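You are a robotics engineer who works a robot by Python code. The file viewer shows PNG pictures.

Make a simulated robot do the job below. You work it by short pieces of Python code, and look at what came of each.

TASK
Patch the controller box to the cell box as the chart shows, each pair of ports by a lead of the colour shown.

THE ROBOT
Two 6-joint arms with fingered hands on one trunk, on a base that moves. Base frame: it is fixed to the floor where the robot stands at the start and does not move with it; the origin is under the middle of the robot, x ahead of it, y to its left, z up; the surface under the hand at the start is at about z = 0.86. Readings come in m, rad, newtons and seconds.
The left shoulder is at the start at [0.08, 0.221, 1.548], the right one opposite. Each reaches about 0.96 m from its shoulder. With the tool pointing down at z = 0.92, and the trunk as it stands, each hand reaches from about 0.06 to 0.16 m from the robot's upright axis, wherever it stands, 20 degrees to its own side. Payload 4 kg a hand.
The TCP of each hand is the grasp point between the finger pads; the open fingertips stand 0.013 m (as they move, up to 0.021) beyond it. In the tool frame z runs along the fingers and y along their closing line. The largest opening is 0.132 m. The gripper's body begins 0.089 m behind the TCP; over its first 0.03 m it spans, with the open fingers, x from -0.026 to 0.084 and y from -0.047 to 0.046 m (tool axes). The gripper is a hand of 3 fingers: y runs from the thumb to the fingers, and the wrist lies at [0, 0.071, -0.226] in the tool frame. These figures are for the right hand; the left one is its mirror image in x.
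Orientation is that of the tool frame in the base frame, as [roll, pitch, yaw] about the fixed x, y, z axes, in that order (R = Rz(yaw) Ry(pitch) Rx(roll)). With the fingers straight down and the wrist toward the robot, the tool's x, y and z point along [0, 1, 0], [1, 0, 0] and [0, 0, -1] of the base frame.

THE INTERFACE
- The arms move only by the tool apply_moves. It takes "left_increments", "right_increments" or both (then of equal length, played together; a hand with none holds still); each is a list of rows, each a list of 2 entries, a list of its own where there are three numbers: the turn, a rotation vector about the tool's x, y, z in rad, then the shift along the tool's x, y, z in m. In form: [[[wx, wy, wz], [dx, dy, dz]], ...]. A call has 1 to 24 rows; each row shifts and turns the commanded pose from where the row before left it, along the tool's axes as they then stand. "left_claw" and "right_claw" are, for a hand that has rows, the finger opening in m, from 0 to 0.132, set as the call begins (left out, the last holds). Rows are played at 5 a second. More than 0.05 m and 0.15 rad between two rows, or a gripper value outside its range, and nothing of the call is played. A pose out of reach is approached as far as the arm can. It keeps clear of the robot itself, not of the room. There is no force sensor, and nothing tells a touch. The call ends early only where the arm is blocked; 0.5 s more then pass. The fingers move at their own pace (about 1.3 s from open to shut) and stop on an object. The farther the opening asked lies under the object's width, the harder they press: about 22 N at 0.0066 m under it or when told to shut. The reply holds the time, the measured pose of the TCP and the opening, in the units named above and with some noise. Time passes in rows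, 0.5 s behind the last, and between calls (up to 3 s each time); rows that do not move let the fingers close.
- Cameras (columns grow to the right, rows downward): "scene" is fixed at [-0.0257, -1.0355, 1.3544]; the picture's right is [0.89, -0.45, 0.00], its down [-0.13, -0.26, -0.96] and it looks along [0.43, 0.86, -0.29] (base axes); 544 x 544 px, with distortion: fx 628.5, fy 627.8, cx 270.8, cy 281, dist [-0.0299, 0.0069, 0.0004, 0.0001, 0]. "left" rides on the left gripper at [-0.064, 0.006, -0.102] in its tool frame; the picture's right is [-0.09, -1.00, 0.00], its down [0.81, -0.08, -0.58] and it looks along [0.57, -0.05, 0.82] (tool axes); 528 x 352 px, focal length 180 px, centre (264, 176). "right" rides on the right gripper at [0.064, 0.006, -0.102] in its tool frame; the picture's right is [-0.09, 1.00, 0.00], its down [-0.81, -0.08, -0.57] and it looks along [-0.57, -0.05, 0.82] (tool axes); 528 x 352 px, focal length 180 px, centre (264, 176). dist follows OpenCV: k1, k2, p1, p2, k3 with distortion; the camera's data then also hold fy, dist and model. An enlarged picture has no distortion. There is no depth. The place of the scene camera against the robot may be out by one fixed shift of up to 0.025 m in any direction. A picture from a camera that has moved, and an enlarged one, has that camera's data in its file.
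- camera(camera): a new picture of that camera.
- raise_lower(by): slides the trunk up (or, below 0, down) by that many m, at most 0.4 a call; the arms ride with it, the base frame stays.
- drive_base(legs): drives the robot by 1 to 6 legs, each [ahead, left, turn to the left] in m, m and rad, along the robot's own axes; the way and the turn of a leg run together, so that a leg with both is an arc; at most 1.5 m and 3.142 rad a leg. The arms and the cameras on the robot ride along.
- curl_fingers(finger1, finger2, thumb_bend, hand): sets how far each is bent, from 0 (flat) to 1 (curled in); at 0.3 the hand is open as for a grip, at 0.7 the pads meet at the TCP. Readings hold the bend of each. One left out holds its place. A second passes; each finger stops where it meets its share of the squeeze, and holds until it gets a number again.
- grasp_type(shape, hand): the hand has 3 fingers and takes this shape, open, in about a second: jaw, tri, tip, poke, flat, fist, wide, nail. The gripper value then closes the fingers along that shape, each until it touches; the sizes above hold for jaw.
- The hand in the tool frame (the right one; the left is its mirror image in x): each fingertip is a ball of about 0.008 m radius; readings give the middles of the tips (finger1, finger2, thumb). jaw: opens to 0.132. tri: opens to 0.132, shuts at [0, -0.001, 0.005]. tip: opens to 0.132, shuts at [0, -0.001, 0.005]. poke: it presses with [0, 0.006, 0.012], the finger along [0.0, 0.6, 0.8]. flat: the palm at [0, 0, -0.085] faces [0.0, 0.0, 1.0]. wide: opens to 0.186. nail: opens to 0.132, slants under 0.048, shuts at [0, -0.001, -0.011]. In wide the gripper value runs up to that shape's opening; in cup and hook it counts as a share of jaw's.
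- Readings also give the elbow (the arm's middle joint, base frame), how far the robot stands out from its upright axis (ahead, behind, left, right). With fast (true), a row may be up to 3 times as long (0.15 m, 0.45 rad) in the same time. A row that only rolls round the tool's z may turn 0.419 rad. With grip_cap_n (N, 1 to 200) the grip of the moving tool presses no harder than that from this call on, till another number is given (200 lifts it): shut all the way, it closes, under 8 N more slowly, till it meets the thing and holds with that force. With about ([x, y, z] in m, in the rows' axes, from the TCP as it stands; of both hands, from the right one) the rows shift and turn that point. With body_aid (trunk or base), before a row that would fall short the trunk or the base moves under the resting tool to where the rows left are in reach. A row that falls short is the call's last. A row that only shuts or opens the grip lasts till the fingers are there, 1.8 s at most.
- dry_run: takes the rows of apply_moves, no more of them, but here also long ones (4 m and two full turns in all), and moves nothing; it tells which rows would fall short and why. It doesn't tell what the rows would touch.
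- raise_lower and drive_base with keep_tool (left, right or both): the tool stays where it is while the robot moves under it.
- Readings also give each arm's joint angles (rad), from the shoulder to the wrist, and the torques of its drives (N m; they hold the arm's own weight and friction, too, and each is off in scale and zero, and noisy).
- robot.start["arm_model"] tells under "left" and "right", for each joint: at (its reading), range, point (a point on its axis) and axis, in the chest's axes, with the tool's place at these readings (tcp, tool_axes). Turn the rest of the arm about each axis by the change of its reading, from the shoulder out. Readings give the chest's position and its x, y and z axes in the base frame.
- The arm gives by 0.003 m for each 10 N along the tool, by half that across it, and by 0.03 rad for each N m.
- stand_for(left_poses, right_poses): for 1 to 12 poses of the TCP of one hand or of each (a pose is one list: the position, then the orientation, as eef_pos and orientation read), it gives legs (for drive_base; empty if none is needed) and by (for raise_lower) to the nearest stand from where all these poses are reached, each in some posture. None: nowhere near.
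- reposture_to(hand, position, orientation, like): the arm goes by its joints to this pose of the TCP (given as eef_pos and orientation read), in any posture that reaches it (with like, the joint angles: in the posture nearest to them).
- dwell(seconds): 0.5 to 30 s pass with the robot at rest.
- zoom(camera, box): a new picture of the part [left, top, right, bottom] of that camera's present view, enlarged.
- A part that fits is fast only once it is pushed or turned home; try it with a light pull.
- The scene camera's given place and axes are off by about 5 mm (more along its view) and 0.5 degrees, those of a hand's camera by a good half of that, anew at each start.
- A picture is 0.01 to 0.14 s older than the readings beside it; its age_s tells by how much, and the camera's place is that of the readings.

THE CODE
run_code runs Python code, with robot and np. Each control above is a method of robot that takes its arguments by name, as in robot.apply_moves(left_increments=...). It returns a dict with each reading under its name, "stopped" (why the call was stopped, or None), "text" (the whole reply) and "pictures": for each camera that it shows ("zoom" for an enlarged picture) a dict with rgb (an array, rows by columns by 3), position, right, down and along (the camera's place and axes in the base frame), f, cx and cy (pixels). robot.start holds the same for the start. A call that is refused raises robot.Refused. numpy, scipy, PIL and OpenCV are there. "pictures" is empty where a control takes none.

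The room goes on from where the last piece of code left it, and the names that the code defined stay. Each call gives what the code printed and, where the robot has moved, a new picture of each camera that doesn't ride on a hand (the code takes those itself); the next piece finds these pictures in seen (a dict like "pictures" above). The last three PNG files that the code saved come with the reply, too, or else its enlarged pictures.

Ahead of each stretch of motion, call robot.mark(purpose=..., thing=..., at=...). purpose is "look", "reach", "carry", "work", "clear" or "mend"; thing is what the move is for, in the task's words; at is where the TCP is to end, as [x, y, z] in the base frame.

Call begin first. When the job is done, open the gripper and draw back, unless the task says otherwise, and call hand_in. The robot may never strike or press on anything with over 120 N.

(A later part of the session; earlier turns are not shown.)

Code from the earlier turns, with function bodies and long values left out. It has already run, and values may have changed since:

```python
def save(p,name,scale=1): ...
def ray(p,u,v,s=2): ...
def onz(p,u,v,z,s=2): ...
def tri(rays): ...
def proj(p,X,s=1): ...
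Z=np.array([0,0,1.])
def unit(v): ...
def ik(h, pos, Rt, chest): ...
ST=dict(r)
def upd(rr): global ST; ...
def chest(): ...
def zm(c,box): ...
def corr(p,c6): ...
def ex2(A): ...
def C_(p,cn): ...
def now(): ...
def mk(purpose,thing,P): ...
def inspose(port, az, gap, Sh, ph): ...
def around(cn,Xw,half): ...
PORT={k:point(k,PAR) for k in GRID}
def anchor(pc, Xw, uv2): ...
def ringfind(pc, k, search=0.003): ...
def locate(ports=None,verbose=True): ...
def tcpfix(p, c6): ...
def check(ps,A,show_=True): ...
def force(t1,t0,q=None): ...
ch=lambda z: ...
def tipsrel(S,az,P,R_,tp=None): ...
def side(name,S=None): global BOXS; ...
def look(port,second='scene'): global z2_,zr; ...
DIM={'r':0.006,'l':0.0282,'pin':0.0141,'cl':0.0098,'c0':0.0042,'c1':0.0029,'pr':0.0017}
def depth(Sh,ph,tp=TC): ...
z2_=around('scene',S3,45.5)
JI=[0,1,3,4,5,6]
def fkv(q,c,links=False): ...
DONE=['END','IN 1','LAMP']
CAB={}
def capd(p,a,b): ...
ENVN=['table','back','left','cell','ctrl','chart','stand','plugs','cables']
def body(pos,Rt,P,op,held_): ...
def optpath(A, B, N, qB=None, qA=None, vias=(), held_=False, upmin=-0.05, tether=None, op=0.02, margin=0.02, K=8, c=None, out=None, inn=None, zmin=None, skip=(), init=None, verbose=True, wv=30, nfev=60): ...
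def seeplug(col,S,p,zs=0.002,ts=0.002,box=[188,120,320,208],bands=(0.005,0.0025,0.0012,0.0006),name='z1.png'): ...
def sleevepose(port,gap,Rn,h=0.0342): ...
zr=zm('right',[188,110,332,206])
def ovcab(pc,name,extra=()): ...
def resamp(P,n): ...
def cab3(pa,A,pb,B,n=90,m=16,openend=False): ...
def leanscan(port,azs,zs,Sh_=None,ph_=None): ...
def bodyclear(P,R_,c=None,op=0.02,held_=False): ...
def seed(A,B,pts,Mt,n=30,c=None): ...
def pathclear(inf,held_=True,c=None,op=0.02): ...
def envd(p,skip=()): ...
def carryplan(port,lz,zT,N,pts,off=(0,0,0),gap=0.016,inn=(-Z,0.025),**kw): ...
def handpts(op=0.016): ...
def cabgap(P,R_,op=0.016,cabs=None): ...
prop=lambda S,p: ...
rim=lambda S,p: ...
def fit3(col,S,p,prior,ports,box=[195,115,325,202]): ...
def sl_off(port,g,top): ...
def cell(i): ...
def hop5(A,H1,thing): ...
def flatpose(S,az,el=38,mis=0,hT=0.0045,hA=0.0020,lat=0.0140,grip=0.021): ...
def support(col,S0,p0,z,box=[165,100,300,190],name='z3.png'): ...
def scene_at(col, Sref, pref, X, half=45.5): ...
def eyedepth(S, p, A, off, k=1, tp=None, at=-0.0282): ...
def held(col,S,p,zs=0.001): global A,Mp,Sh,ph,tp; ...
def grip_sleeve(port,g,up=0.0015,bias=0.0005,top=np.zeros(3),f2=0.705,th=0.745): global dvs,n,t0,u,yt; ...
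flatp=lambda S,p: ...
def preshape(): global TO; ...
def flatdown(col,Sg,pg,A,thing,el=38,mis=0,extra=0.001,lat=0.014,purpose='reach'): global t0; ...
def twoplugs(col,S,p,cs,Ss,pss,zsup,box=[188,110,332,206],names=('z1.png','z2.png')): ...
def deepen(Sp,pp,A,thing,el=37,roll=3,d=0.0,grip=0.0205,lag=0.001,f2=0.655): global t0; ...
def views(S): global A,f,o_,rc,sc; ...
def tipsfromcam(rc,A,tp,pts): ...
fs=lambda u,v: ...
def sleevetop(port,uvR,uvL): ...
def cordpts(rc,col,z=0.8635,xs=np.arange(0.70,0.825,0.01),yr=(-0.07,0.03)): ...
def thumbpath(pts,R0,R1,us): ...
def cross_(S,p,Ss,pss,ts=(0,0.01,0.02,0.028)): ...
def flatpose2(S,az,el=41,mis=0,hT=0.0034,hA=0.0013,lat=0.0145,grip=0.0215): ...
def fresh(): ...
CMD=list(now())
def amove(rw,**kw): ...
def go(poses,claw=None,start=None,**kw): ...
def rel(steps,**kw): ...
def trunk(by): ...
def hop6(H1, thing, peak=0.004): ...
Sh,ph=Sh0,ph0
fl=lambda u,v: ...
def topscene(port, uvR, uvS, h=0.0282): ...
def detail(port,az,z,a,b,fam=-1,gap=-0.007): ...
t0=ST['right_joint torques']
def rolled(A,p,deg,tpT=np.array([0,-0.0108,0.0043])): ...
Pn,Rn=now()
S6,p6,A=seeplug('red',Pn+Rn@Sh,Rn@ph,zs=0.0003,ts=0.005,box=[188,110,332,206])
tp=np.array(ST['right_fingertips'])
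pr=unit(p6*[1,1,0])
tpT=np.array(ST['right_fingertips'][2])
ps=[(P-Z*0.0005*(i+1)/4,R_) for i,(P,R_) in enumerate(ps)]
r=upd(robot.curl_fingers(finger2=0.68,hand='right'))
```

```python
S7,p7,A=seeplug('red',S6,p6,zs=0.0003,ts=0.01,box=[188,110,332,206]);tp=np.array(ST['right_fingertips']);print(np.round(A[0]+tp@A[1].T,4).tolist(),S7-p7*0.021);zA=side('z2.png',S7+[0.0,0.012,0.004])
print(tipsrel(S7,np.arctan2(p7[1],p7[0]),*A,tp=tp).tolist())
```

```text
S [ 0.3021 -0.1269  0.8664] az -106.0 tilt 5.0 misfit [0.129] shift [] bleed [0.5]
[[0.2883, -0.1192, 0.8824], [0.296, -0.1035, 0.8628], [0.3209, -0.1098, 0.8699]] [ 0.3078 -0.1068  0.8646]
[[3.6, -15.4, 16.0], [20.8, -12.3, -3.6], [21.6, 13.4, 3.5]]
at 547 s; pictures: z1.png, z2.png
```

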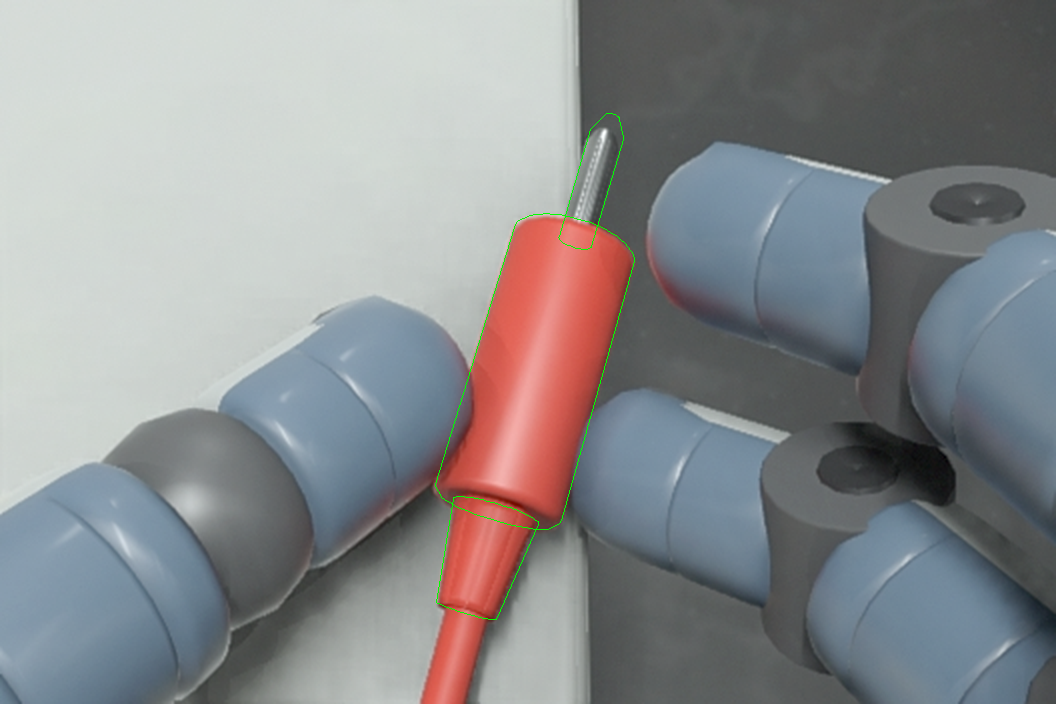

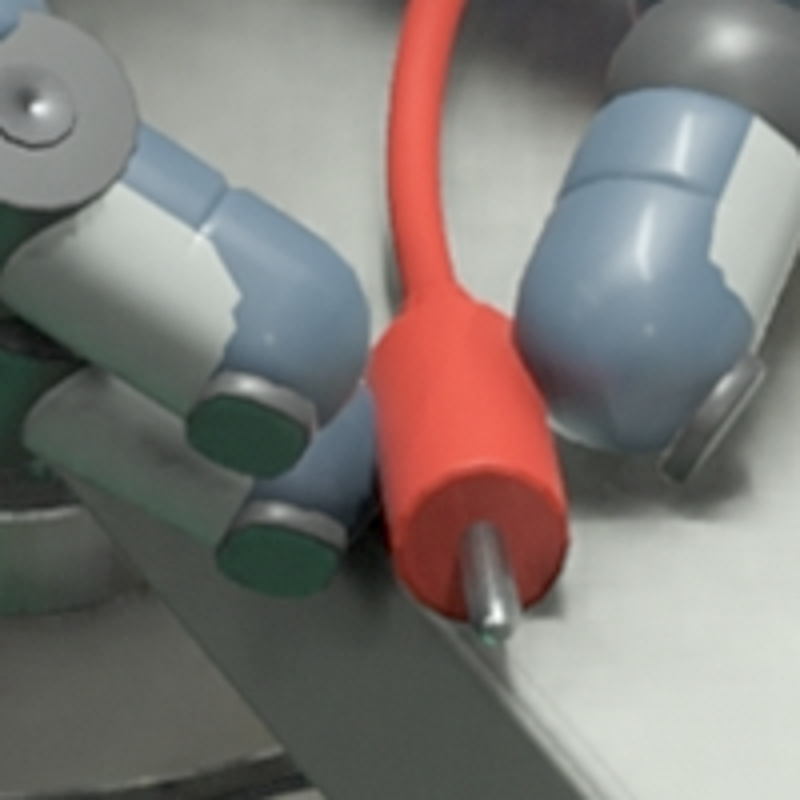

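```python
r=upd(robot.curl_fingers(finger2=0.73,hand='right'));print(r['right_fingertips'],r['right_bend'])
```

```text
[[0.0118, 0.0218, 0.0039], [-0.0118, 0.0098, 0.0042], [-0.0001, -0.0126, 0.0041]] [0.62, 0.69, 0.68]
at 549 s; pictures: scene
```

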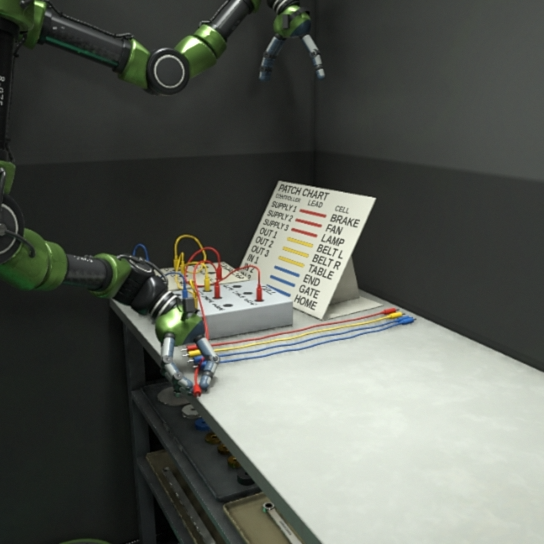

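```python
S8,p8,A=seeplug('red',S7,unit(p7*[1,1,0]),zs=0.0003,ts=0.004,box=[188,110,332,206]);tp=np.array(ST['right_fingertips']);zA=side('z2.png',S8+[0.0,0.012,0.004])
Sh,ph=A[1].T@(S8-A[0]),A[1].T@p8;Mp=Sh+ph*((((tp[1]+tp[2])/2)-Sh)@ph)
print(tp.tolist(),'tip distance %.1f'%(np.linalg.norm(tp[1]-tp[2])*1e3),np.round(depth(Sh,ph,tp),1),'axial %.1f'%((tp[2]-tp[1])@ph*1e3),'finger 1 over shoulder %.1f'%((Sh-tp[0])@ph*1e3-8.4))
print(ENVN)
```

```text
S [ 0.3008 -0.1285  0.8666] az -107.7 tilt 0.6 misfit [0.141] shift [] bleed [0.5]
[[0.0118, 0.0218, 0.0039], [-0.0118, 0.0098, 0.0042], [-0.0001, -0.0126, 0.0041]] tip distance 25.3 [ 0.4 21.4 41.7] axial -1.3 finger 1 over shoulder -5.0
['table', 'back', 'left', 'cell', 'ctrl', 'chart', 'stand', 'plugs', 'cables', 'larm']
at 549 s; pictures: z1.png, z2.png
```

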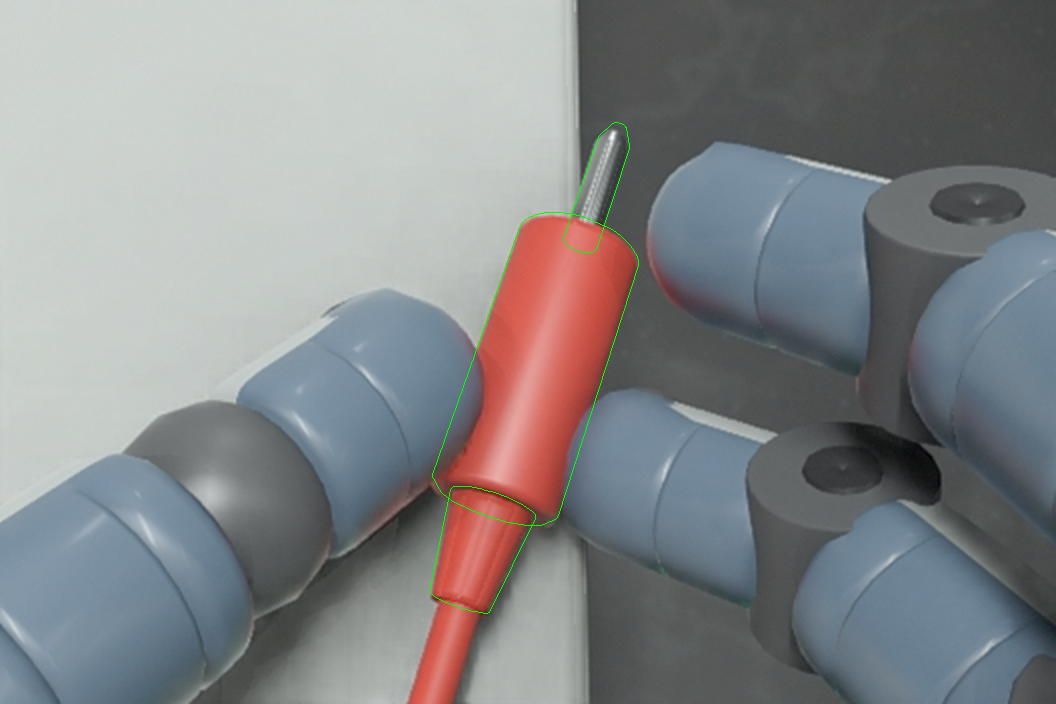

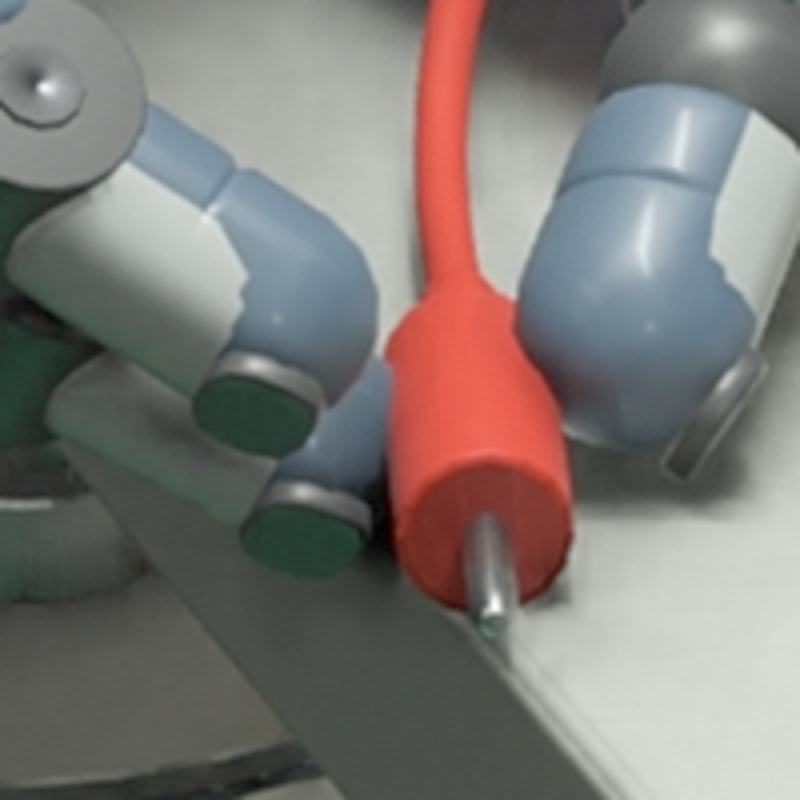

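```python
r4=CAB.pop('r4',None)
sc=C_(around('scene',np.array([0.46,0.33,0.96]),75),'scene');ovcab(sc,'z1.png')
lc=C_(around('left',np.array([0.46,0.30,0.93]),110),'left');ovcab(lc,'z2.png')
print({k:np.round(v,4).tolist() for k,v in PORT.items()})
print(ST['left_eef_pos'] if 'left_eef_pos' in ST else list(ST.keys()))
```

```text
{'FAN': [0.3957, 0.2528, 0.9182], 'END': [0.3958, 0.1929, 0.9182], 'BELT R': [0.3958, 0.1331, 0.9182], 'BELT L': [0.4696, 0.2529, 0.9182], 'BRAKE': [0.4697, 0.193, 0.9182], 'HOME': [0.4697, 0.1331, 0.9182], 'GATE': [0.5435, 0.2529, 0.9182], 'TABLE': [0.5436, 0.1931, 0.9182], 'LAMP': [0.5436, 0.1332, 0.9182], 'IN 1': [0.3914, 0.4599, 0.9182], 'IN 2': [0.3881, 0.4001, 0.9182], 'IN 3': [0.3848, 0.3403, 0.9182], 'OUT 1': [0.4651, 0.4558, 0.9182], 'OUT 2': [0.4619, 0.396, 0.9182], 'OUT 3': [0.4586, 0.3363, 0.9182], 'SUPPLY 1': [0.5389, 0.4518, 0.9182], 'SUPPLY 2': [0.5356, 0.392, 0.9182], 'SUPPLY 3': [0.5324, 0.3322, 0.9182]}
[0.7395, 0.3488, 1.395]
at 549 s; pictures: z1.png, z2.png
```

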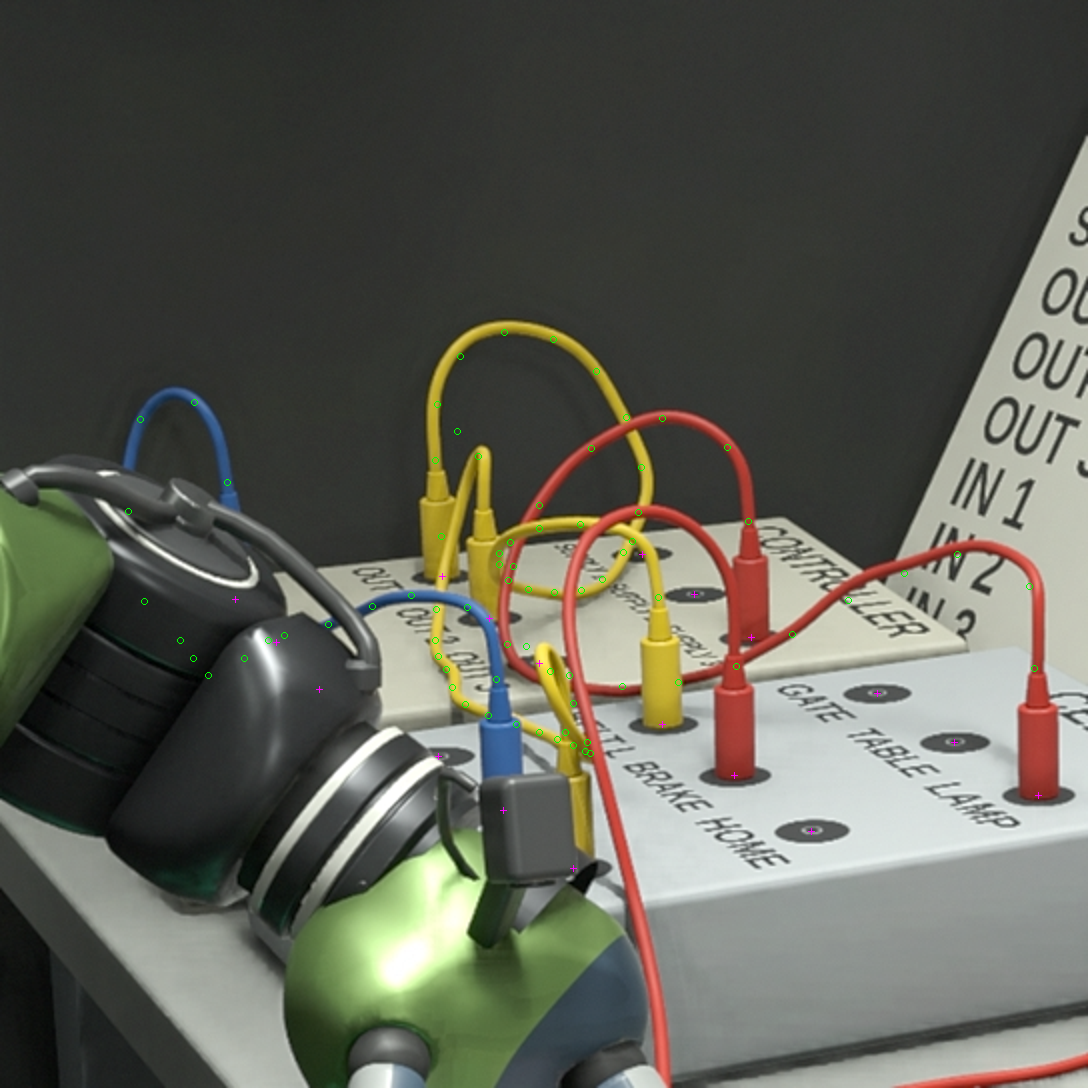

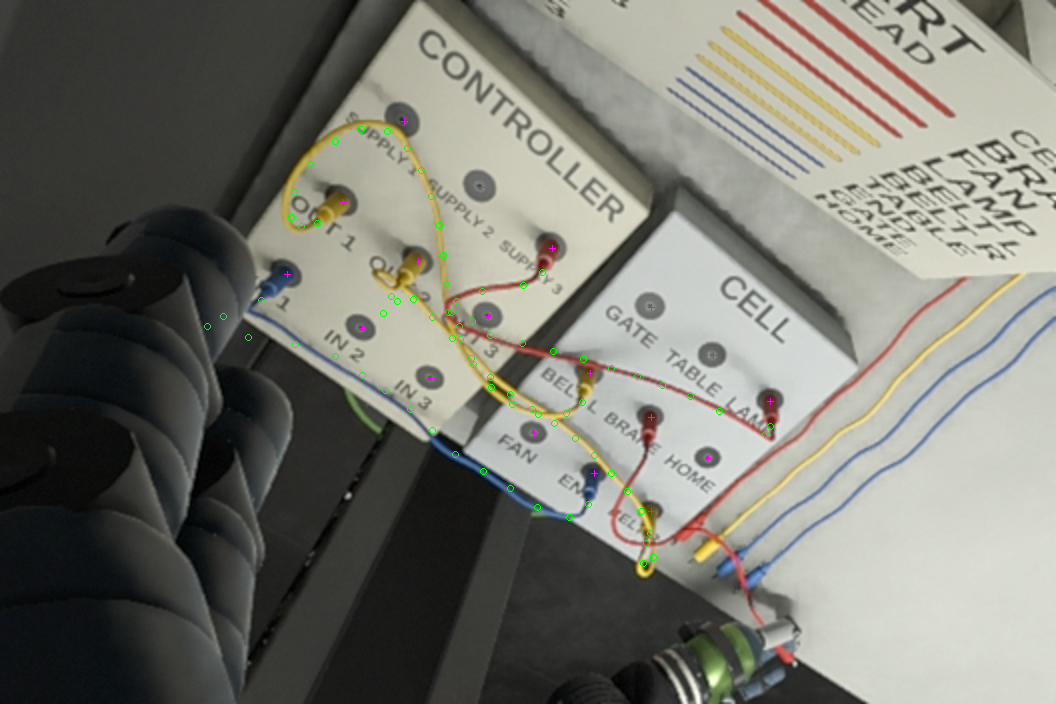

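```python
leanscan('SUPPLY 1',range(-170,-59,10),(1.46,1.50,1.54,1.58))
H=PORT['SUPPLY 1']
for az in(-100,-120,-140):
    B=inspose('SUPPLY 1',az,-0.007,Sh,ph);print(az,np.round((B[0]+tp@B[1].T-H)*1e3).astype(int).tolist(),'cam',np.round((B[0]+B[1]@[0.064,0.006,-0.102]-H)*1e3),'palm',np.round((B[0]+B[1]@[0,0,-0.1]-H)*1e3))
for k in CAB: print(k,np.round((CAB[k]-H)*1e3).astype(int).tolist())
```

```text
-170 [(1.46, np.float64(0.4))] q7 -0.61 plugs -5 chart 146 {'yel6': (2, 1), 'y5': (49, 13)}
-160 [(1.46, np.float64(0.54)), (1.5, np.float64(0.5))] q7 -0.66 plugs -13 chart 143 {'yel6': (2, -2), 'y5': (43, 2)}
-150 [(1.46, np.float64(0.71)), (1.5, np.float64(0.75)), (1.54, np.float64(0.5))] q7 -0.84 plugs -8 chart 141 {'yel6': (1, -2), 'y5': (35, 5)}
-140 [(1.46, np.float64(0.85)), (1.5, np.float64(0.85)), (1.54, np.float64(0.74)), (1.58, np.float64(0.33))] q7 -0.80 plugs -3 chart 139 {'red8': (46, 8), 'yel6': (-2, 5)}
-130 [(1.46, np.float64(0.9)), (1.5, np.float64(0.9)), (1.54, np.float64(0.88)), (1.58, np.float64(0.61))] q7 -0.92 plugs -4 chart 137 {'red8': (44, 5), 'yel6': (-5, 16), 'y5': (25, 5)}
-120 [(1.46, np.float64(0.96)), (1.5, np.float64(0.96)), (1.54, np.float64(0.95)), (1.58, np.float64(0.72))] q7 -1.05 plugs -12 chart 136 {'red8': (37, 5), 'yel6': (-7, 27), 'y5': (25, -1)}
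-110 [(1.46, np.float64(1.03)), (1.5, np.float64(1.03)), (1.54, np.float64(0.99)), (1.58, np.float64(0.76))] q7 -1.23 plugs -8 chart 136 {'red8': (32, -3), 'yel6': (-10, 38), 'y5': (29, 6)}
-100 [(1.46, np.float64(0.77)), (1.5, np.float64(0.85)), (1.54, np.float64(0.97)), (1.58, np.float64(0.74))] q7 -1.71 plugs -13 chart 136 {'red8': (30, -3), 'yel6': (-9, 41)}
-90 [(1.46, np.float64(0.19)), (1.58, np.float64(0.58))] q7 1.56 plugs 0 chart 136 {'red8': (31, -1), 'yel6': (-6, 46)}
-80 [(1.5, np.float64(0.14)), (1.54, np.float64(0.43)), (1.58, np.float64(0.49))] q7 2.33 plugs 15 chart 124 {'red8': (33, 1), 'yel6': (-4, 54)}
-70 [(1.46, np.float64(0.27)), (1.5, np.float64(0.46)), (1.54, np.float64(0.62))] q7 2.40 plugs 10 chart 107 {'red8': (36, 7), 'yel6': (-2, 62)}
-60 [(1.46, np.float64(0.51)), (1.5, np.float64(0.65))] q7 2.17 plugs 12 chart 92 {'red8': (38, 11), 'yel6': (1, 69)}
-100 [[-15, -17, 11], [-11, 2, 28], [13, -4, 29]] cam [  -4. -122.   66.] palm [-19. -72. 102.]
-120 [[-20, -11, 11], [-10, 6, 28], [11, -8, 29]] cam [ -45. -114.   66.] palm [-42. -61. 102.]
-140 [[-23, -4, 11], [-7, 9, 28], [8, -11, 29]] cam [-82. -91.  66.] palm [-60. -43. 102.]
red8 [[-7, -120, 41], [-11, -113, 65], [-27, -96, 73], [-49, -87, 63], [-69, -89, 47], [-83, -102, 30], [-89, -109, 6], [-88, -124, 9], [-81, -145, 4], [-70, -166, 4], [-59, -186, 9], [-46, -204, 17], [-32, -218, 30], [-19, -233, 43], [-8, -250, 54], [2, -269, 63], [8, -307, 62], [5, -316, 39]]
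blue1 [[-143, -259, 41], [-148, -248, 61], [-158, -225, 60], [-163, -202, 52], [-170, -180, 41], [-178, -157, 33], [-176, -133, 25], [-179, -112, 14], [-185, -90, 3], [-184, -71, 4], [-182, -48, 4], [-187, -22, 12], [-184, 3, 37], [-173, 23, 64], [-155, 18, 69], [-148, 8, 42]]
yel6 [[-69, -199, 42], [-75, -192, 59], [-86, -177, 62], [-94, -159, 58], [-98, -142, 50], [-96, -124, 41], [-90, -107, 33], [-82, -92, 23], [-70, -79, 15], [-57, -66, 9], [-42, -53, 5], [-29, -38, 3], [-16, -25, 9], [-5, -12, 19], [2, 1, 32], [0, 12, 48], [-9, 17, 65], [-23, 20, 77], [-42, 19, 82], [-60, 14, 76], [-71, 9, 61], [-74, 5, 42]]
y5 [[-144, -318, 41], [-148, -321, 60], [-144, -326, 52], [-137, -316, 36], [-130, -300, 27], [-125, -281, 22], [-122, -262, 18], [-120, -242, 14], [-119, -223, 11], [-119, -203, 8], [-121, -183, 6], [-122, -163, 4], [-120, -144, 5], [-115, -124, 5], [-111, -105, 4], [-106, -85, 4], [-100, -68, 9], [-94, -60, 32], [-86, -57, 67], [-78, -55, 57]]
at 549 s; pictures: none, as the robot has not moved
```

```python
for az in range(-150,-94,5):
    detail('SUPPLY 1',az,1.52,Sh,ph,gap=-0.0075)
    B=inspose('SUPPLY 1',az,-0.0075,Sh,ph);F=sleevepose('SUPPLY 1',0,B[1]);s=[x for x in ik('right',*F,ch(1.52)) if x[0][5]<0 and x[0][6]<0]
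    if s:
        pe,Re,Pe=fkv(s[0][0][JI][None],ch(1.52),True);bb,rad=body(pe,Re,Pe,0.02,False);bb=bb[0]
        print('      seated:',{k:(int((capd(bb,PORT[k],PORT[k]+[0,0,0.04])-0.005-rad).min()*1e3),int((capd(bb,PORT[k],PORT[k]+[0,0,0.04])-rad).argmin())) for k in DONE if (capd(bb,PORT[k],PORT[k]+[0,0,0.04])-0.005-rad).min()<0.02},'cam',np.round((F[0]+F[1]@[0.064,0.006,-0.102]-H)*1e3),'tilt',np.round(np.degrees(np.arccos(-F[1][2,2]))))
```

```text
-150 0.66 [-1.06, 0.57, 0.0, 0.7, -1.3, -1.21, -0.72] {'OUT 1': (4, 3), 'yel6': [(-2, 15)]}
      seated: {'OUT 1': (7, 3)} cam [-94. -76.  72.] tilt 42.0
-145 0.77 [-1.04, 0.51, 0.0, 0.8, -1.3, -1.12, -0.8] {'OUT 1': (8, 3), 'yel6': [(3, 0), (0, 15)]}
      seated: {'OUT 1': (11, 3)} cam [-87. -84.  72.] tilt 42.0
-140 0.85 [-1.02, 0.46, 0.0, 0.89, -1.29, -1.03, -0.87] {'OUT 1': (12, 3), 'yel6': [(1, 0)]}
      seated: {'OUT 1': (15, 3)} cam [-79. -91.  72.] tilt 42.0
-135 0.88 [-0.99, 0.42, 0.0, 0.95, -1.28, -0.93, -0.94] {'red8': [(2, 8)], 'yel6': [(0, 0)]}
      seated: {'OUT 1': (18, 4), 'OUT 2': (18, 14)} cam [-71. -97.  72.] tilt 42.0
-130 0.9 [-0.96, 0.38, 0.0, 1.01, -1.26, -0.82, -1.0] {'OUT 2': (13, 14), 'red8': [(3, 8)], 'yel6': [(-1, 0)], 'y5': [(2, 14)]}
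      seated: {'OUT 1': (19, 4), 'OUT 2': (13, 14)} cam [ -62. -103.   72.] tilt 42.0
-125 0.93 [-0.93, 0.36, 0.0, 1.05, -1.23, -0.72, -1.07] {'OUT 2': (9, 14), 'yel6': [(-2, 0)], 'y5': [(-3, 14)]}
      seated: {'OUT 2': (10, 14)} cam [ -53. -108.   72.] tilt 42.0
-120 0.97 [-0.9, 0.34, 0.0, 1.07, -1.19, -0.61, -1.15] {'OUT 2': (8, 14), 'yel6': [(-4, 0)], 'y5': [(-6, 14)]}
      seated: {'OUT 2': (9, 14)} cam [ -43. -112.   72.] tilt 42.0
-115 1.0 [-0.87, 0.32, 0.0, 1.09, -1.12, -0.51, -1.26] {'OUT 2': (9, 14), 'red8': [(3, 8)], 'yel6': [(-5, 0)], 'y5': [(-3, 14)]}
      seated: {'SUPPLY 3': (18, 8), 'OUT 2': (10, 14)} cam [ -33. -116.   72.] tilt 42.0
-110 1.03 [-0.83, 0.32, 0.0, 1.1, -1.01, -0.4, -1.39] {'SUPPLY 3': (13, 8), 'OUT 2': (12, 14), 'red8': [(-2, 8)], 'yel6': [(-6, 0)], 'y5': [(3, 14)]}
      seated: {'SUPPLY 3': (13, 8), 'OUT 2': (13, 14)} cam [ -23. -118.   72.] tilt 42.0
-105 1.06 [-0.8, 0.32, 0.0, 1.1, -0.83, -0.3, -1.6] {'SUPPLY 3': (9, 8), 'red8': [(-6, 8)], 'yel6': [(-7, 0)]}
      seated: {'SUPPLY 3': (10, 8), 'OUT 2': (17, 14)} cam [ -13. -120.   72.] tilt 42.0
-100 1.05 [-0.77, 0.33, 0.0, 1.09, -0.51, -0.23, -1.95] {'SUPPLY 3': (9, 8), 'red8': [(3, 7), (-4, 8), (0, 14)], 'yel6': [(-7, 0)]}
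      seated: {'SUPPLY 3': (10, 8)} cam [  -2. -120.   72.] tilt 42.0
-95 0.49 [-0.73, 0.34, 0.0, 1.06, 0.02, -0.19, -2.51] {'SUPPLY 3': (12, 8), 'red8': [(2, 7), (2, 8), (-2, 14)], 'yel6': [(-6, 0)]}
      seated: {'SUPPLY 3': (13, 8)} cam [   8. -120.   72.] tilt 42.0
at 549 s; pictures: none, as the robot has not moved
```

```python
lz=around('left',np.array([0.41,0.12,0.95]),44);save(lz,'z1.png',2)
sz=around('scene',np.array([0.41,0.10,0.95]),45.5);save(sz,'z2.png',2)
az=-138;B0=inspose('SUPPLY 1',az,0.016,Sh,ph)
for off in([-0.010,0.0],[-0.014,-0.002],[-0.014,-0.008],[-0.012,0.004]):
    B=(B0[0]+np.r_[off,0],B0[1]);s=[x for x in ik('right',*B,ch(1.54)) if x[0][5]<0 and x[0][6]<0];pe,Re,Pe=fkv(s[0][0][JI][None],ch(1.54),True);bb,rad=body(pe,Re,Pe,0.02,True);bb=bb[0]
    o={}
    for k,c in CAB.items():
        d=np.min([capd(bb,c[i],c[i+1]) for i in range(len(c)-1)],0)-0.002-rad;o[k]=[(int(d[i]*1e3),int(i)) for i in np.where(d<0.012)[0]]
    print(off,round(s[0][1],2),o,int((capd(bb,PORT['OUT 1'],PORT['OUT 1']+[0,0,0.04])-0.005-rad).min()*1e3))
```

```text
[-0.01, 0.0] 0.84 {'red8': [], 'blue1': [], 'yel6': [(8, 1), (1, 4), (8, 12), (4, 17), (2, 18)], 'y5': []} 10
[-0.014, -0.002] 0.84 {'red8': [], 'blue1': [], 'yel6': [(3, 4), (6, 12), (6, 17), (6, 18)], 'y5': []} 9
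[-0.014, -0.008] 0.84 {'red8': [], 'blue1': [], 'yel6': [(9, 4), (9, 12), (2, 17), (7, 18)], 'y5': []} 13
[-0.012, 0.004] 0.84 {'red8': [], 'blue1': [], 'yel6': [(10, 1), (11, 2), (-2, 4), (9, 11), (6, 12), (8, 17), (4, 18)], 'y5': []} 6
at 549 s; pictures: z1.png, z2.png
```

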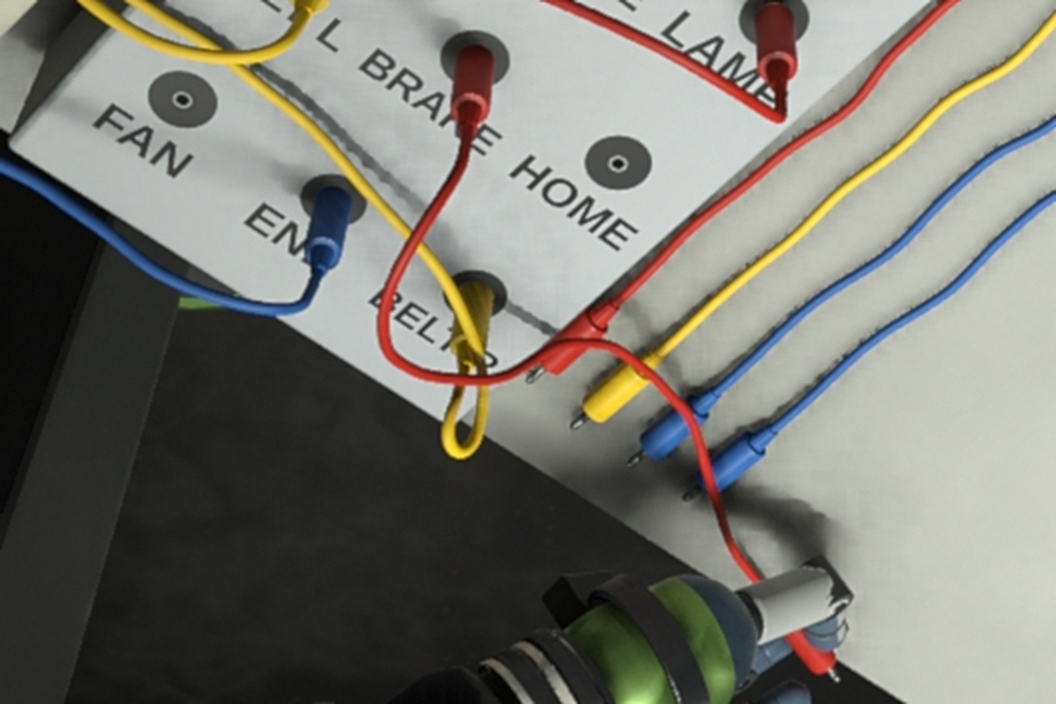

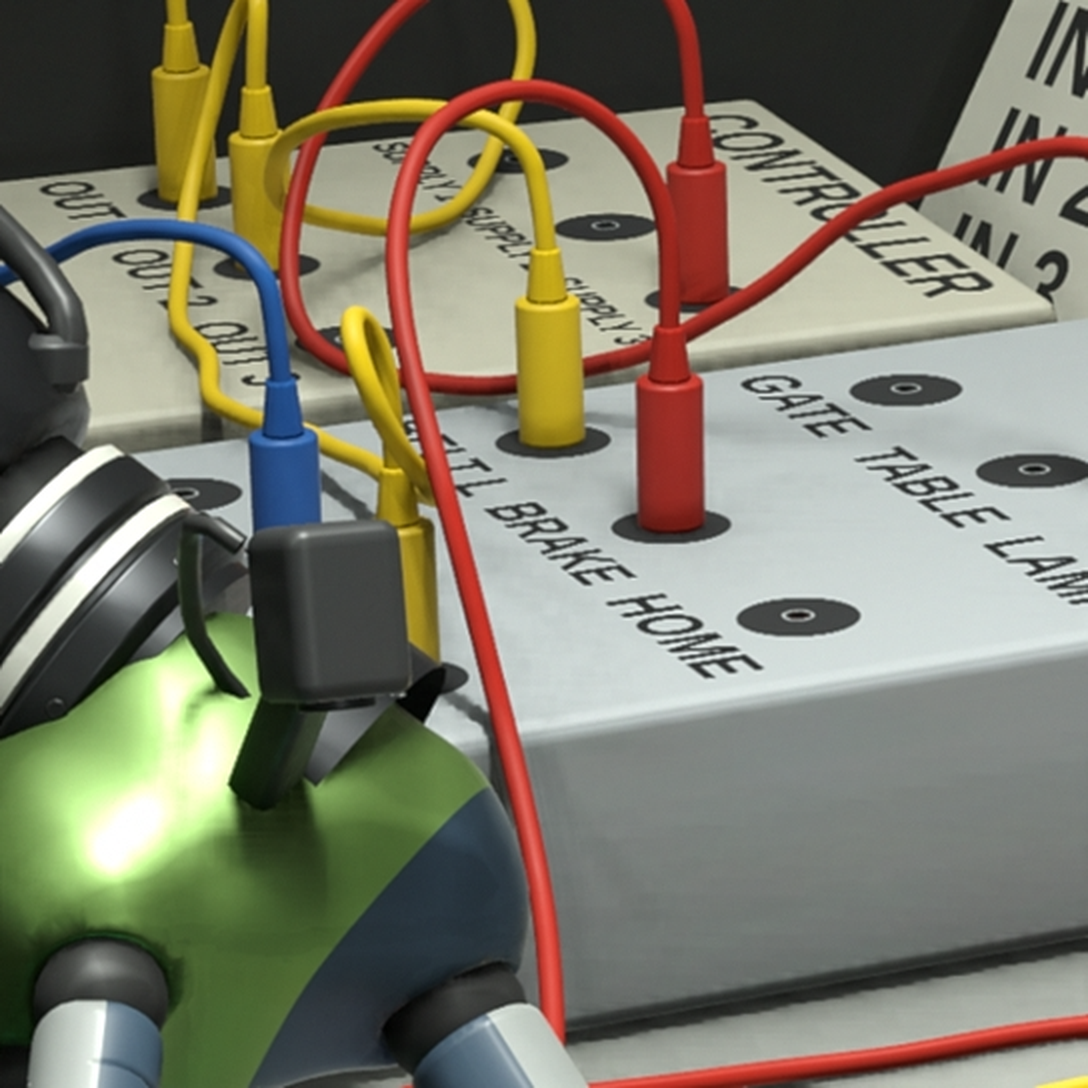

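```python
A=tuple(CMD);OFF=np.array([-0.014,-0.005,0]);B=(B0[0]+OFF,B0[1])
V=[[0.315,-0.085,0.94],[0.40,0.12,1.07],[0.505,0.40,1.04]]
qB=[x for x in ik('right',*B,chest()) if x[0][5]<0 and x[0][6]<0][0][0]
Q0=seed(A,B,[(np.array(V[0]),0.1),(np.array(V[1]),0.6),(np.array(V[2]),0.95)],Mp)
ps,inf=optpath(A,B,24,held_=True,init=Q0,qB=qB,vias=V,wv=15,upmin=-0.08,out=(Z,0.03),inn=(-Z+[0,0.15,0],0.04),margin=0.025,tether=(PORT['BRAKE']+[0,0,0.04],0.37))
print(np.round([p+R_@Mp for p,R_ in ps],3).tolist());pathclear(inf);print(np.round([R_@ph for p,R_ in ps][::3],2).tolist());print(np.round(inf['Q'][::4],2));ok=check(ps,A)
```

```text
{'cost': 1.67, 'pen': {'len': 0.2, 'rot': 0.13, 'q': 0.13, 'acc': 0.43, 'qacc': 0.45, 'clear': 0.11, 'in': 0.1, 'up': 0.08}, 'clear': {'plugs': 0.015, 'cables': 0.018}, 'wmax': 0.138, 'vmax': 0.039, 'upmin': -0.093, 'end': [0.153, -0.093]}
[[0.307, -0.105, 0.882], [0.309, -0.099, 0.911], [0.313, -0.084, 0.946], [0.318, -0.064, 0.977], [0.324, -0.041, 1.009], [0.329, -0.018, 1.038], [0.335, 0.006, 1.062], [0.344, 0.032, 1.074], [0.358, 0.06, 1.078], [0.373, 0.091, 1.074], [0.389, 0.124, 1.067], [0.403, 0.158, 1.057], [0.416, 0.192, 1.048], [0.428, 0.224, 1.043], [0.44, 0.254, 1.042], [0.45, 0.284, 1.043], [0.461, 0.314, 1.044], [0.472, 0.342, 1.044], [0.485, 0.368, 1.043], [0.499, 0.392, 1.04], [0.512, 0.413, 1.031], [0.522, 0.432, 1.009], [0.525, 0.443, 0.983], [0.525, 0.447, 0.97]]
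table [1, 13, 42, 77, 99, 99, 99, 99, 99, 99, 99, 99, 99, 99, 99, 99, 99, 99, 99, 99, 99, 99, 99, 89, 75]
ctrl [99, 99, 99, 99, 99, 99, 99, 99, 99, 99, 99, 99, 99, 99, 99, 99, 99, 99, 97, 94, 89, 79, 56, 30, 16]
plugs [99, 98, 95, 97, 98, 99, 99, 99, 99, 99, 90, 68, 52, 43, 44, 41, 31, 45, 49, 39, 36, 23, 15, 7, 2]
cables [99, 99, 99, 99, 99, 99, 99, 99, 99, 99, 94, 73, 60, 51, 48, 49, 38, 43, 44, 22, 25, 26, 18, 6, 3]
[[-0.33, -0.94, 0.02], [-0.41, -0.91, -0.03], [-0.4, -0.89, -0.22], [-0.13, -0.91, -0.39], [0.14, -0.84, -0.52], [0.31, -0.67, -0.68], [0.31, -0.41, -0.86], [0.15, -0.13, -0.98]]
[[-0.59 -0.38  0.    1.6  -1.06 -1.19 -2.57]
 [-0.62 -0.33  0.    1.94 -0.88 -1.52 -2.84]
 [-0.79 -0.22  0.    2.21 -0.84 -1.7  -2.85]
 [-0.95 -0.15  0.    2.06 -0.85 -1.31 -2.71]
 [-1.07 -0.05  0.    1.76 -1.24 -1.   -2.08]
 [-1.08  0.19  0.    1.39 -1.47 -1.04 -1.34]
 [-1.02  0.39  0.    1.   -1.27 -1.01 -0.93]]
right 24 rows; far: [] min margin 0.15 max step 0.20 end q [-1.02  0.39  0.    1.   -1.27 -1.01 -0.93]
right clear {'table': (0.012, 0, 1), 'back': (0.358, 22, 2), 'left': (0.046, 23, 1), 'cell': (0.081, 0, 9), 'ctrl': (0.024, 23, 0), 'chart': (0.163, 23, 2)}
every row is in reach
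at 549 s; pictures: scene
```

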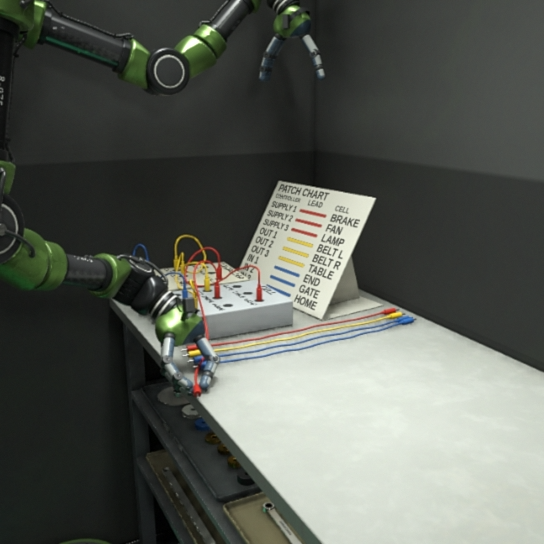

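```python
mk('carry','second red lead, second plug to SUPPLY 1',B[0]);go(ps);print(ST['right_fingertips'],ST['right_joint angles'])
```

```text
t 554.1 err [ 1.4 -1.3  1. ] to CMD [ 1.4 -1.3  1. ] [ 0.001 -0.003 -0.002] cz 1.5403
[[0.0118, 0.0218, 0.0039], [-0.0122, 0.0109, 0.0043], [0.0004, -0.0099, 0.004]] [-1.035, 0.384, 0.0, 1.021, -1.264, -1.023, -0.939]
at 554 s; pictures: scene
```

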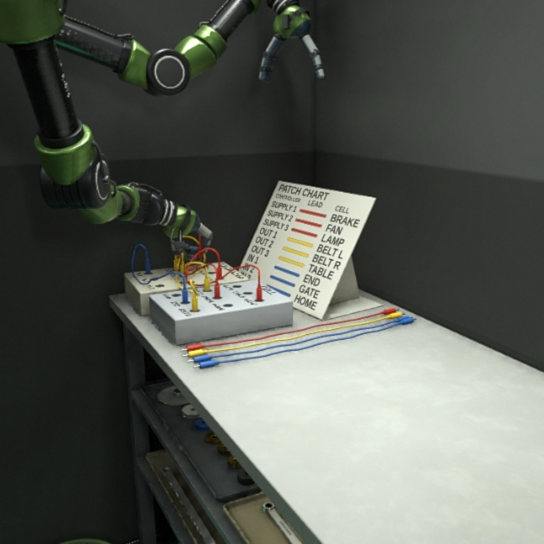

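```python
look('SUPPLY 1');lz=around('left',PORT['SUPPLY 1']+[0,0,0.02],44);save(lz,'z3.png',2)
```

```text
crop origin (386, 406)
at 554 s; pictures: z1.png, z2.png, z3.png
```

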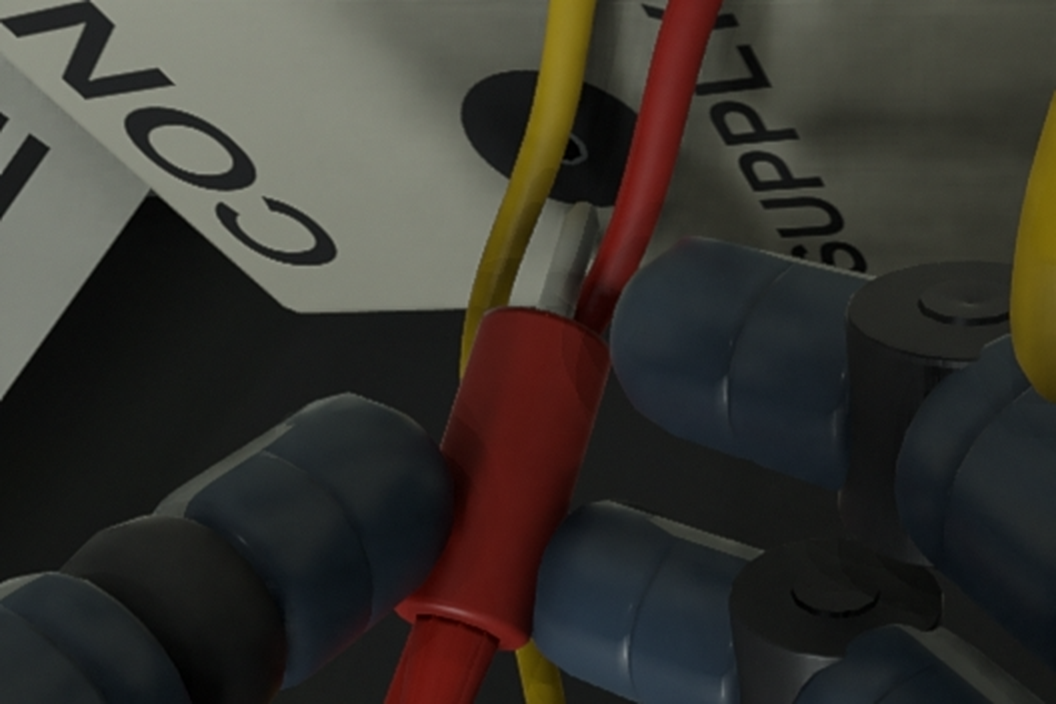

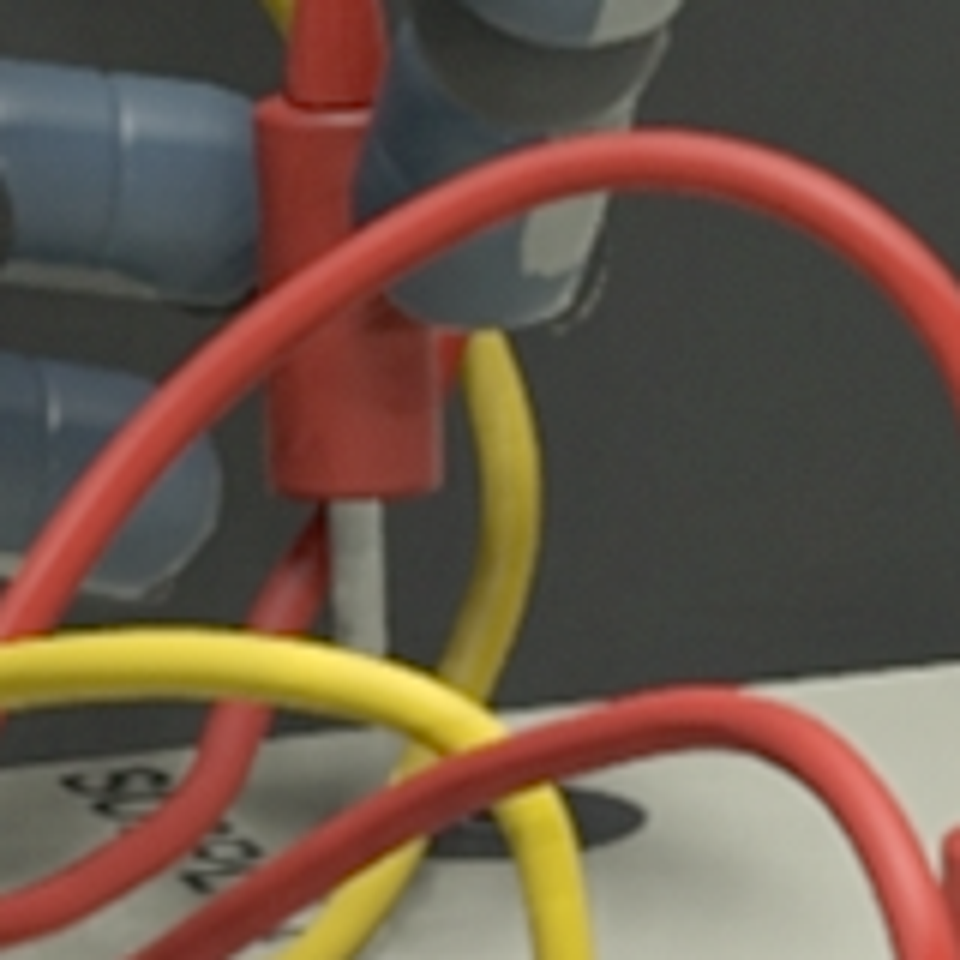

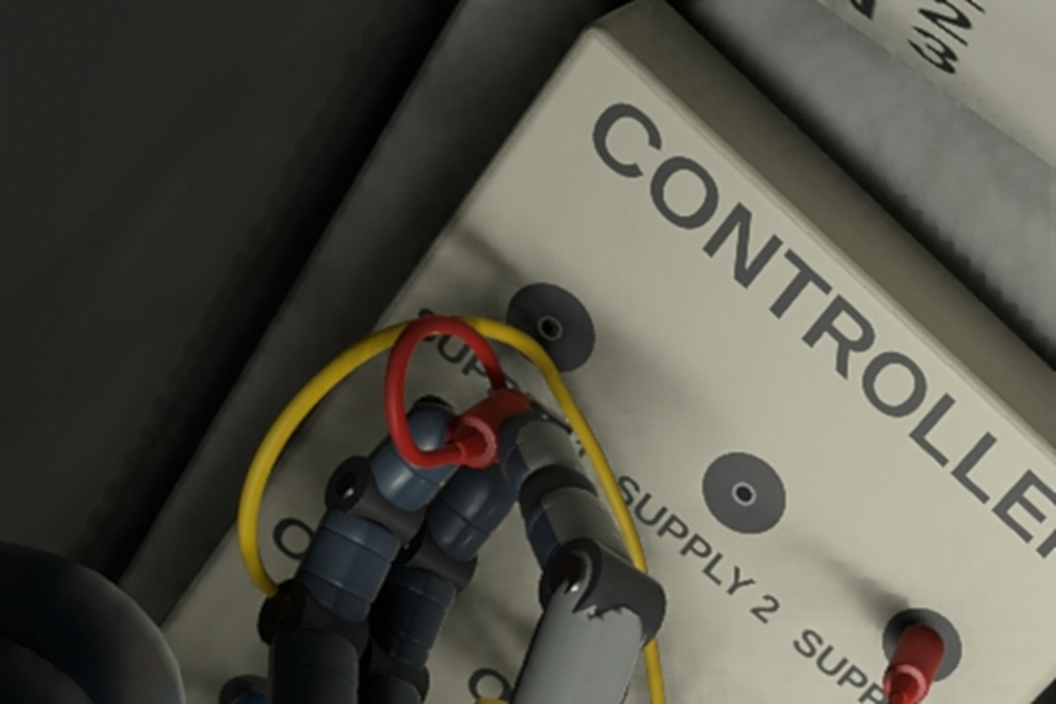

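```python
H=PORT['SUPPLY 1'];c6,zw=locate();r0=corr(C_(zr,'right'),c6);s0=C_(z2_,'scene');l0=C_(lz,'left')
print(ringfind(r0,'SUPPLY 1',0.004),ringfind(s0,'SUPPLY 1',0.004),ringfind(l0,'SUPPLY 1',0.004))
print(proj(r0,H,2),(proj(s0,H,2)-[386,406])*3,proj(l0,H,2))
```

```text
ports ['SUPPLY 2'] [ 0.0003 -0.0012 -0.0007  0.0004  0.      0.0001] res 0.1
(array([559.9069, 141.7647]), np.float64(0.6666666666666666)) (array([551.6328, 679.0891]), np.float64(0.4583333333333333)) (array([550.0353, 327.9601]), np.float64(0.7777777777777778))
[559.2038 139.8293] [493.1357 817.8575] [553.1173 331.2885]
at 554 s; pictures: 2359_zoom.png
```

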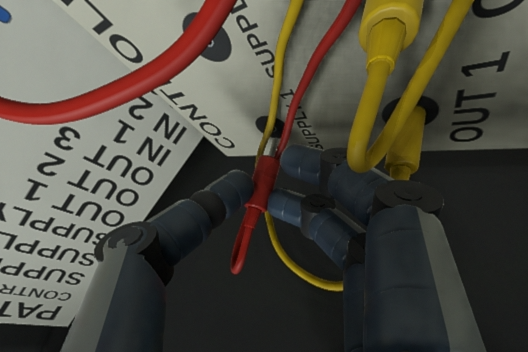

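```python
print(DIM)
Pn,Rn=tcpfix(zr,c6);rc=anchor(r0,H,ringfind(r0,'SUPPLY 1',0.004)[0]);sc=anchor(s0,H,(551.6,679.1));lc=anchor(l0,H,(549.5,327.5));Pn=Pn+rc['position']-r0['position']
S0,p0=Pn+Rn@Sh,Rn@ph;print((S0-H)*1e3,p0)
f=lambda u,v:(386+u/3,406+v/3)
print('tip',tri([ray(rc,583,203),ray(sc,*f(361,676))]), H)
print('rear',(tri([ray(rc,462,622),ray(sc,*f(337,105)),ray(lc,474,440)])[0]-H)*1e3)
red=cab3(rc,[(694,0),(672,105),(648,210),(625,262),(600,305)],sc,[f(0,925),f(100,882),f(190,803),f(238,720),f(280,610),f(322,525)],m=7,openend=True);print(np.round((red-H)*1e3).tolist())
```

```text
{'r': 0.006, 'l': 0.0282, 'pin': 0.0141, 'cl': 0.0098, 'c0': 0.0042, 'c1': 0.0029, 'pr': 0.0017}
[-11.3043  -5.8475  28.6317] [ 0.004   0.0016 -1.    ]
tip (array([0.5263, 0.4444, 0.9324]), [np.float64(0.00021795862161896857), np.float64(0.00021795862161894154)]) [0.5389 0.4518 0.9182]
rear [-11.8624  -4.8254  55.3627]
miss 2.5 mm, length 0.036
[[-33.0, -26.0, 12.0], [-31.0, -24.0, 11.0], [-28.0, -19.0, 12.0], [-25.0, -14.0, 14.0], [-22.0, -9.0, 16.0], [-18.0, -6.0, 19.0], [-15.0, -4.0, 23.0]]
at 554 s; pictures: none, as the robot has not moved
```

```python
def match(pa,pt,pb,B,n=200):
    ra=ray(pa,*pt);best=[]
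    for q in resamp(B,n):
        X,e=tri([ra,ray(pb,*q)]);best.append((e[0],X,q))
    e,X,q=min(best,key=lambda t:t[0]);return np.round((X-H)*1e3,1).tolist(),round(e*1e3,2),np.round(q).tolist()
Lr=[(410,335),(445,323),(480,345),(500,390),(505,430)]
print(match(sc,f(452,350),lc,Lr),match(sc,f(322,525),lc,Lr))
z_=zm('right',[200,20,380,140]);rw_=corr(C_(z_,'right'),c6);rw_['position']=rc['position'];save(z_,'z1.png',2)
Sr=[f(0,925),f(100,882),f(190,803),f(238,720),f(280,610),f(322,525),f(452,350)]
for pt in[(694,0),(672,105),(648,210),(625,262),(600,305)]: print(pt,match(rc,pt,sc,Sr))
save(z2_,'z2.png',2)
for hh in (0.002,0.008):print(hh,np.round((np.array([onz(rc,*p_,H[2]+hh) for p_ in[(694,0),(672,105)]])-H)*1e3).tolist(),np.round((np.array([onz(sc,*p_,H[2]+hh) for p_ in Sr[:3]])-H)*1e3).tolist())
```

```text
([-0.0, 6.8, 33.8], np.float64(0.36), [480.0, 345.0]) ([-13.6, -2.7, 24.3], np.float64(0.02), [502.0, 402.0])
(694, 0) ([-32.6, -25.3, 11.1], np.float64(0.01), [449.0, 674.0])
(672, 105) ([-26.6, -16.7, 13.0], np.float64(0.02), [461.0, 653.0])
(648, 210) ([-20.5, -7.9, 16.4], np.float64(0.04), [473.0, 625.0])
(625, 262) ([-17.6, -5.1, 19.6], np.float64(0.02), [481.0, 607.0])
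(600, 305) ([-14.8, -3.3, 22.8], np.float64(0.05), [490.0, 588.0])
0.002 [[-25.0, -17.0, 2.0], [-17.0, -5.0, 2.0]] [[-45.0, -18.0, 2.0], [-34.0, -10.0, 2.0], [-21.0, 8.0, 2.0]]
0.008 [[-30.0, -22.0, 8.0], [-22.0, -11.0, 8.0]] [[-52.0, -39.0, 8.0], [-42.0, -31.0, 8.0], [-28.0, -14.0, 8.0]]
at 554 s; pictures: z1.png, z2.png
```

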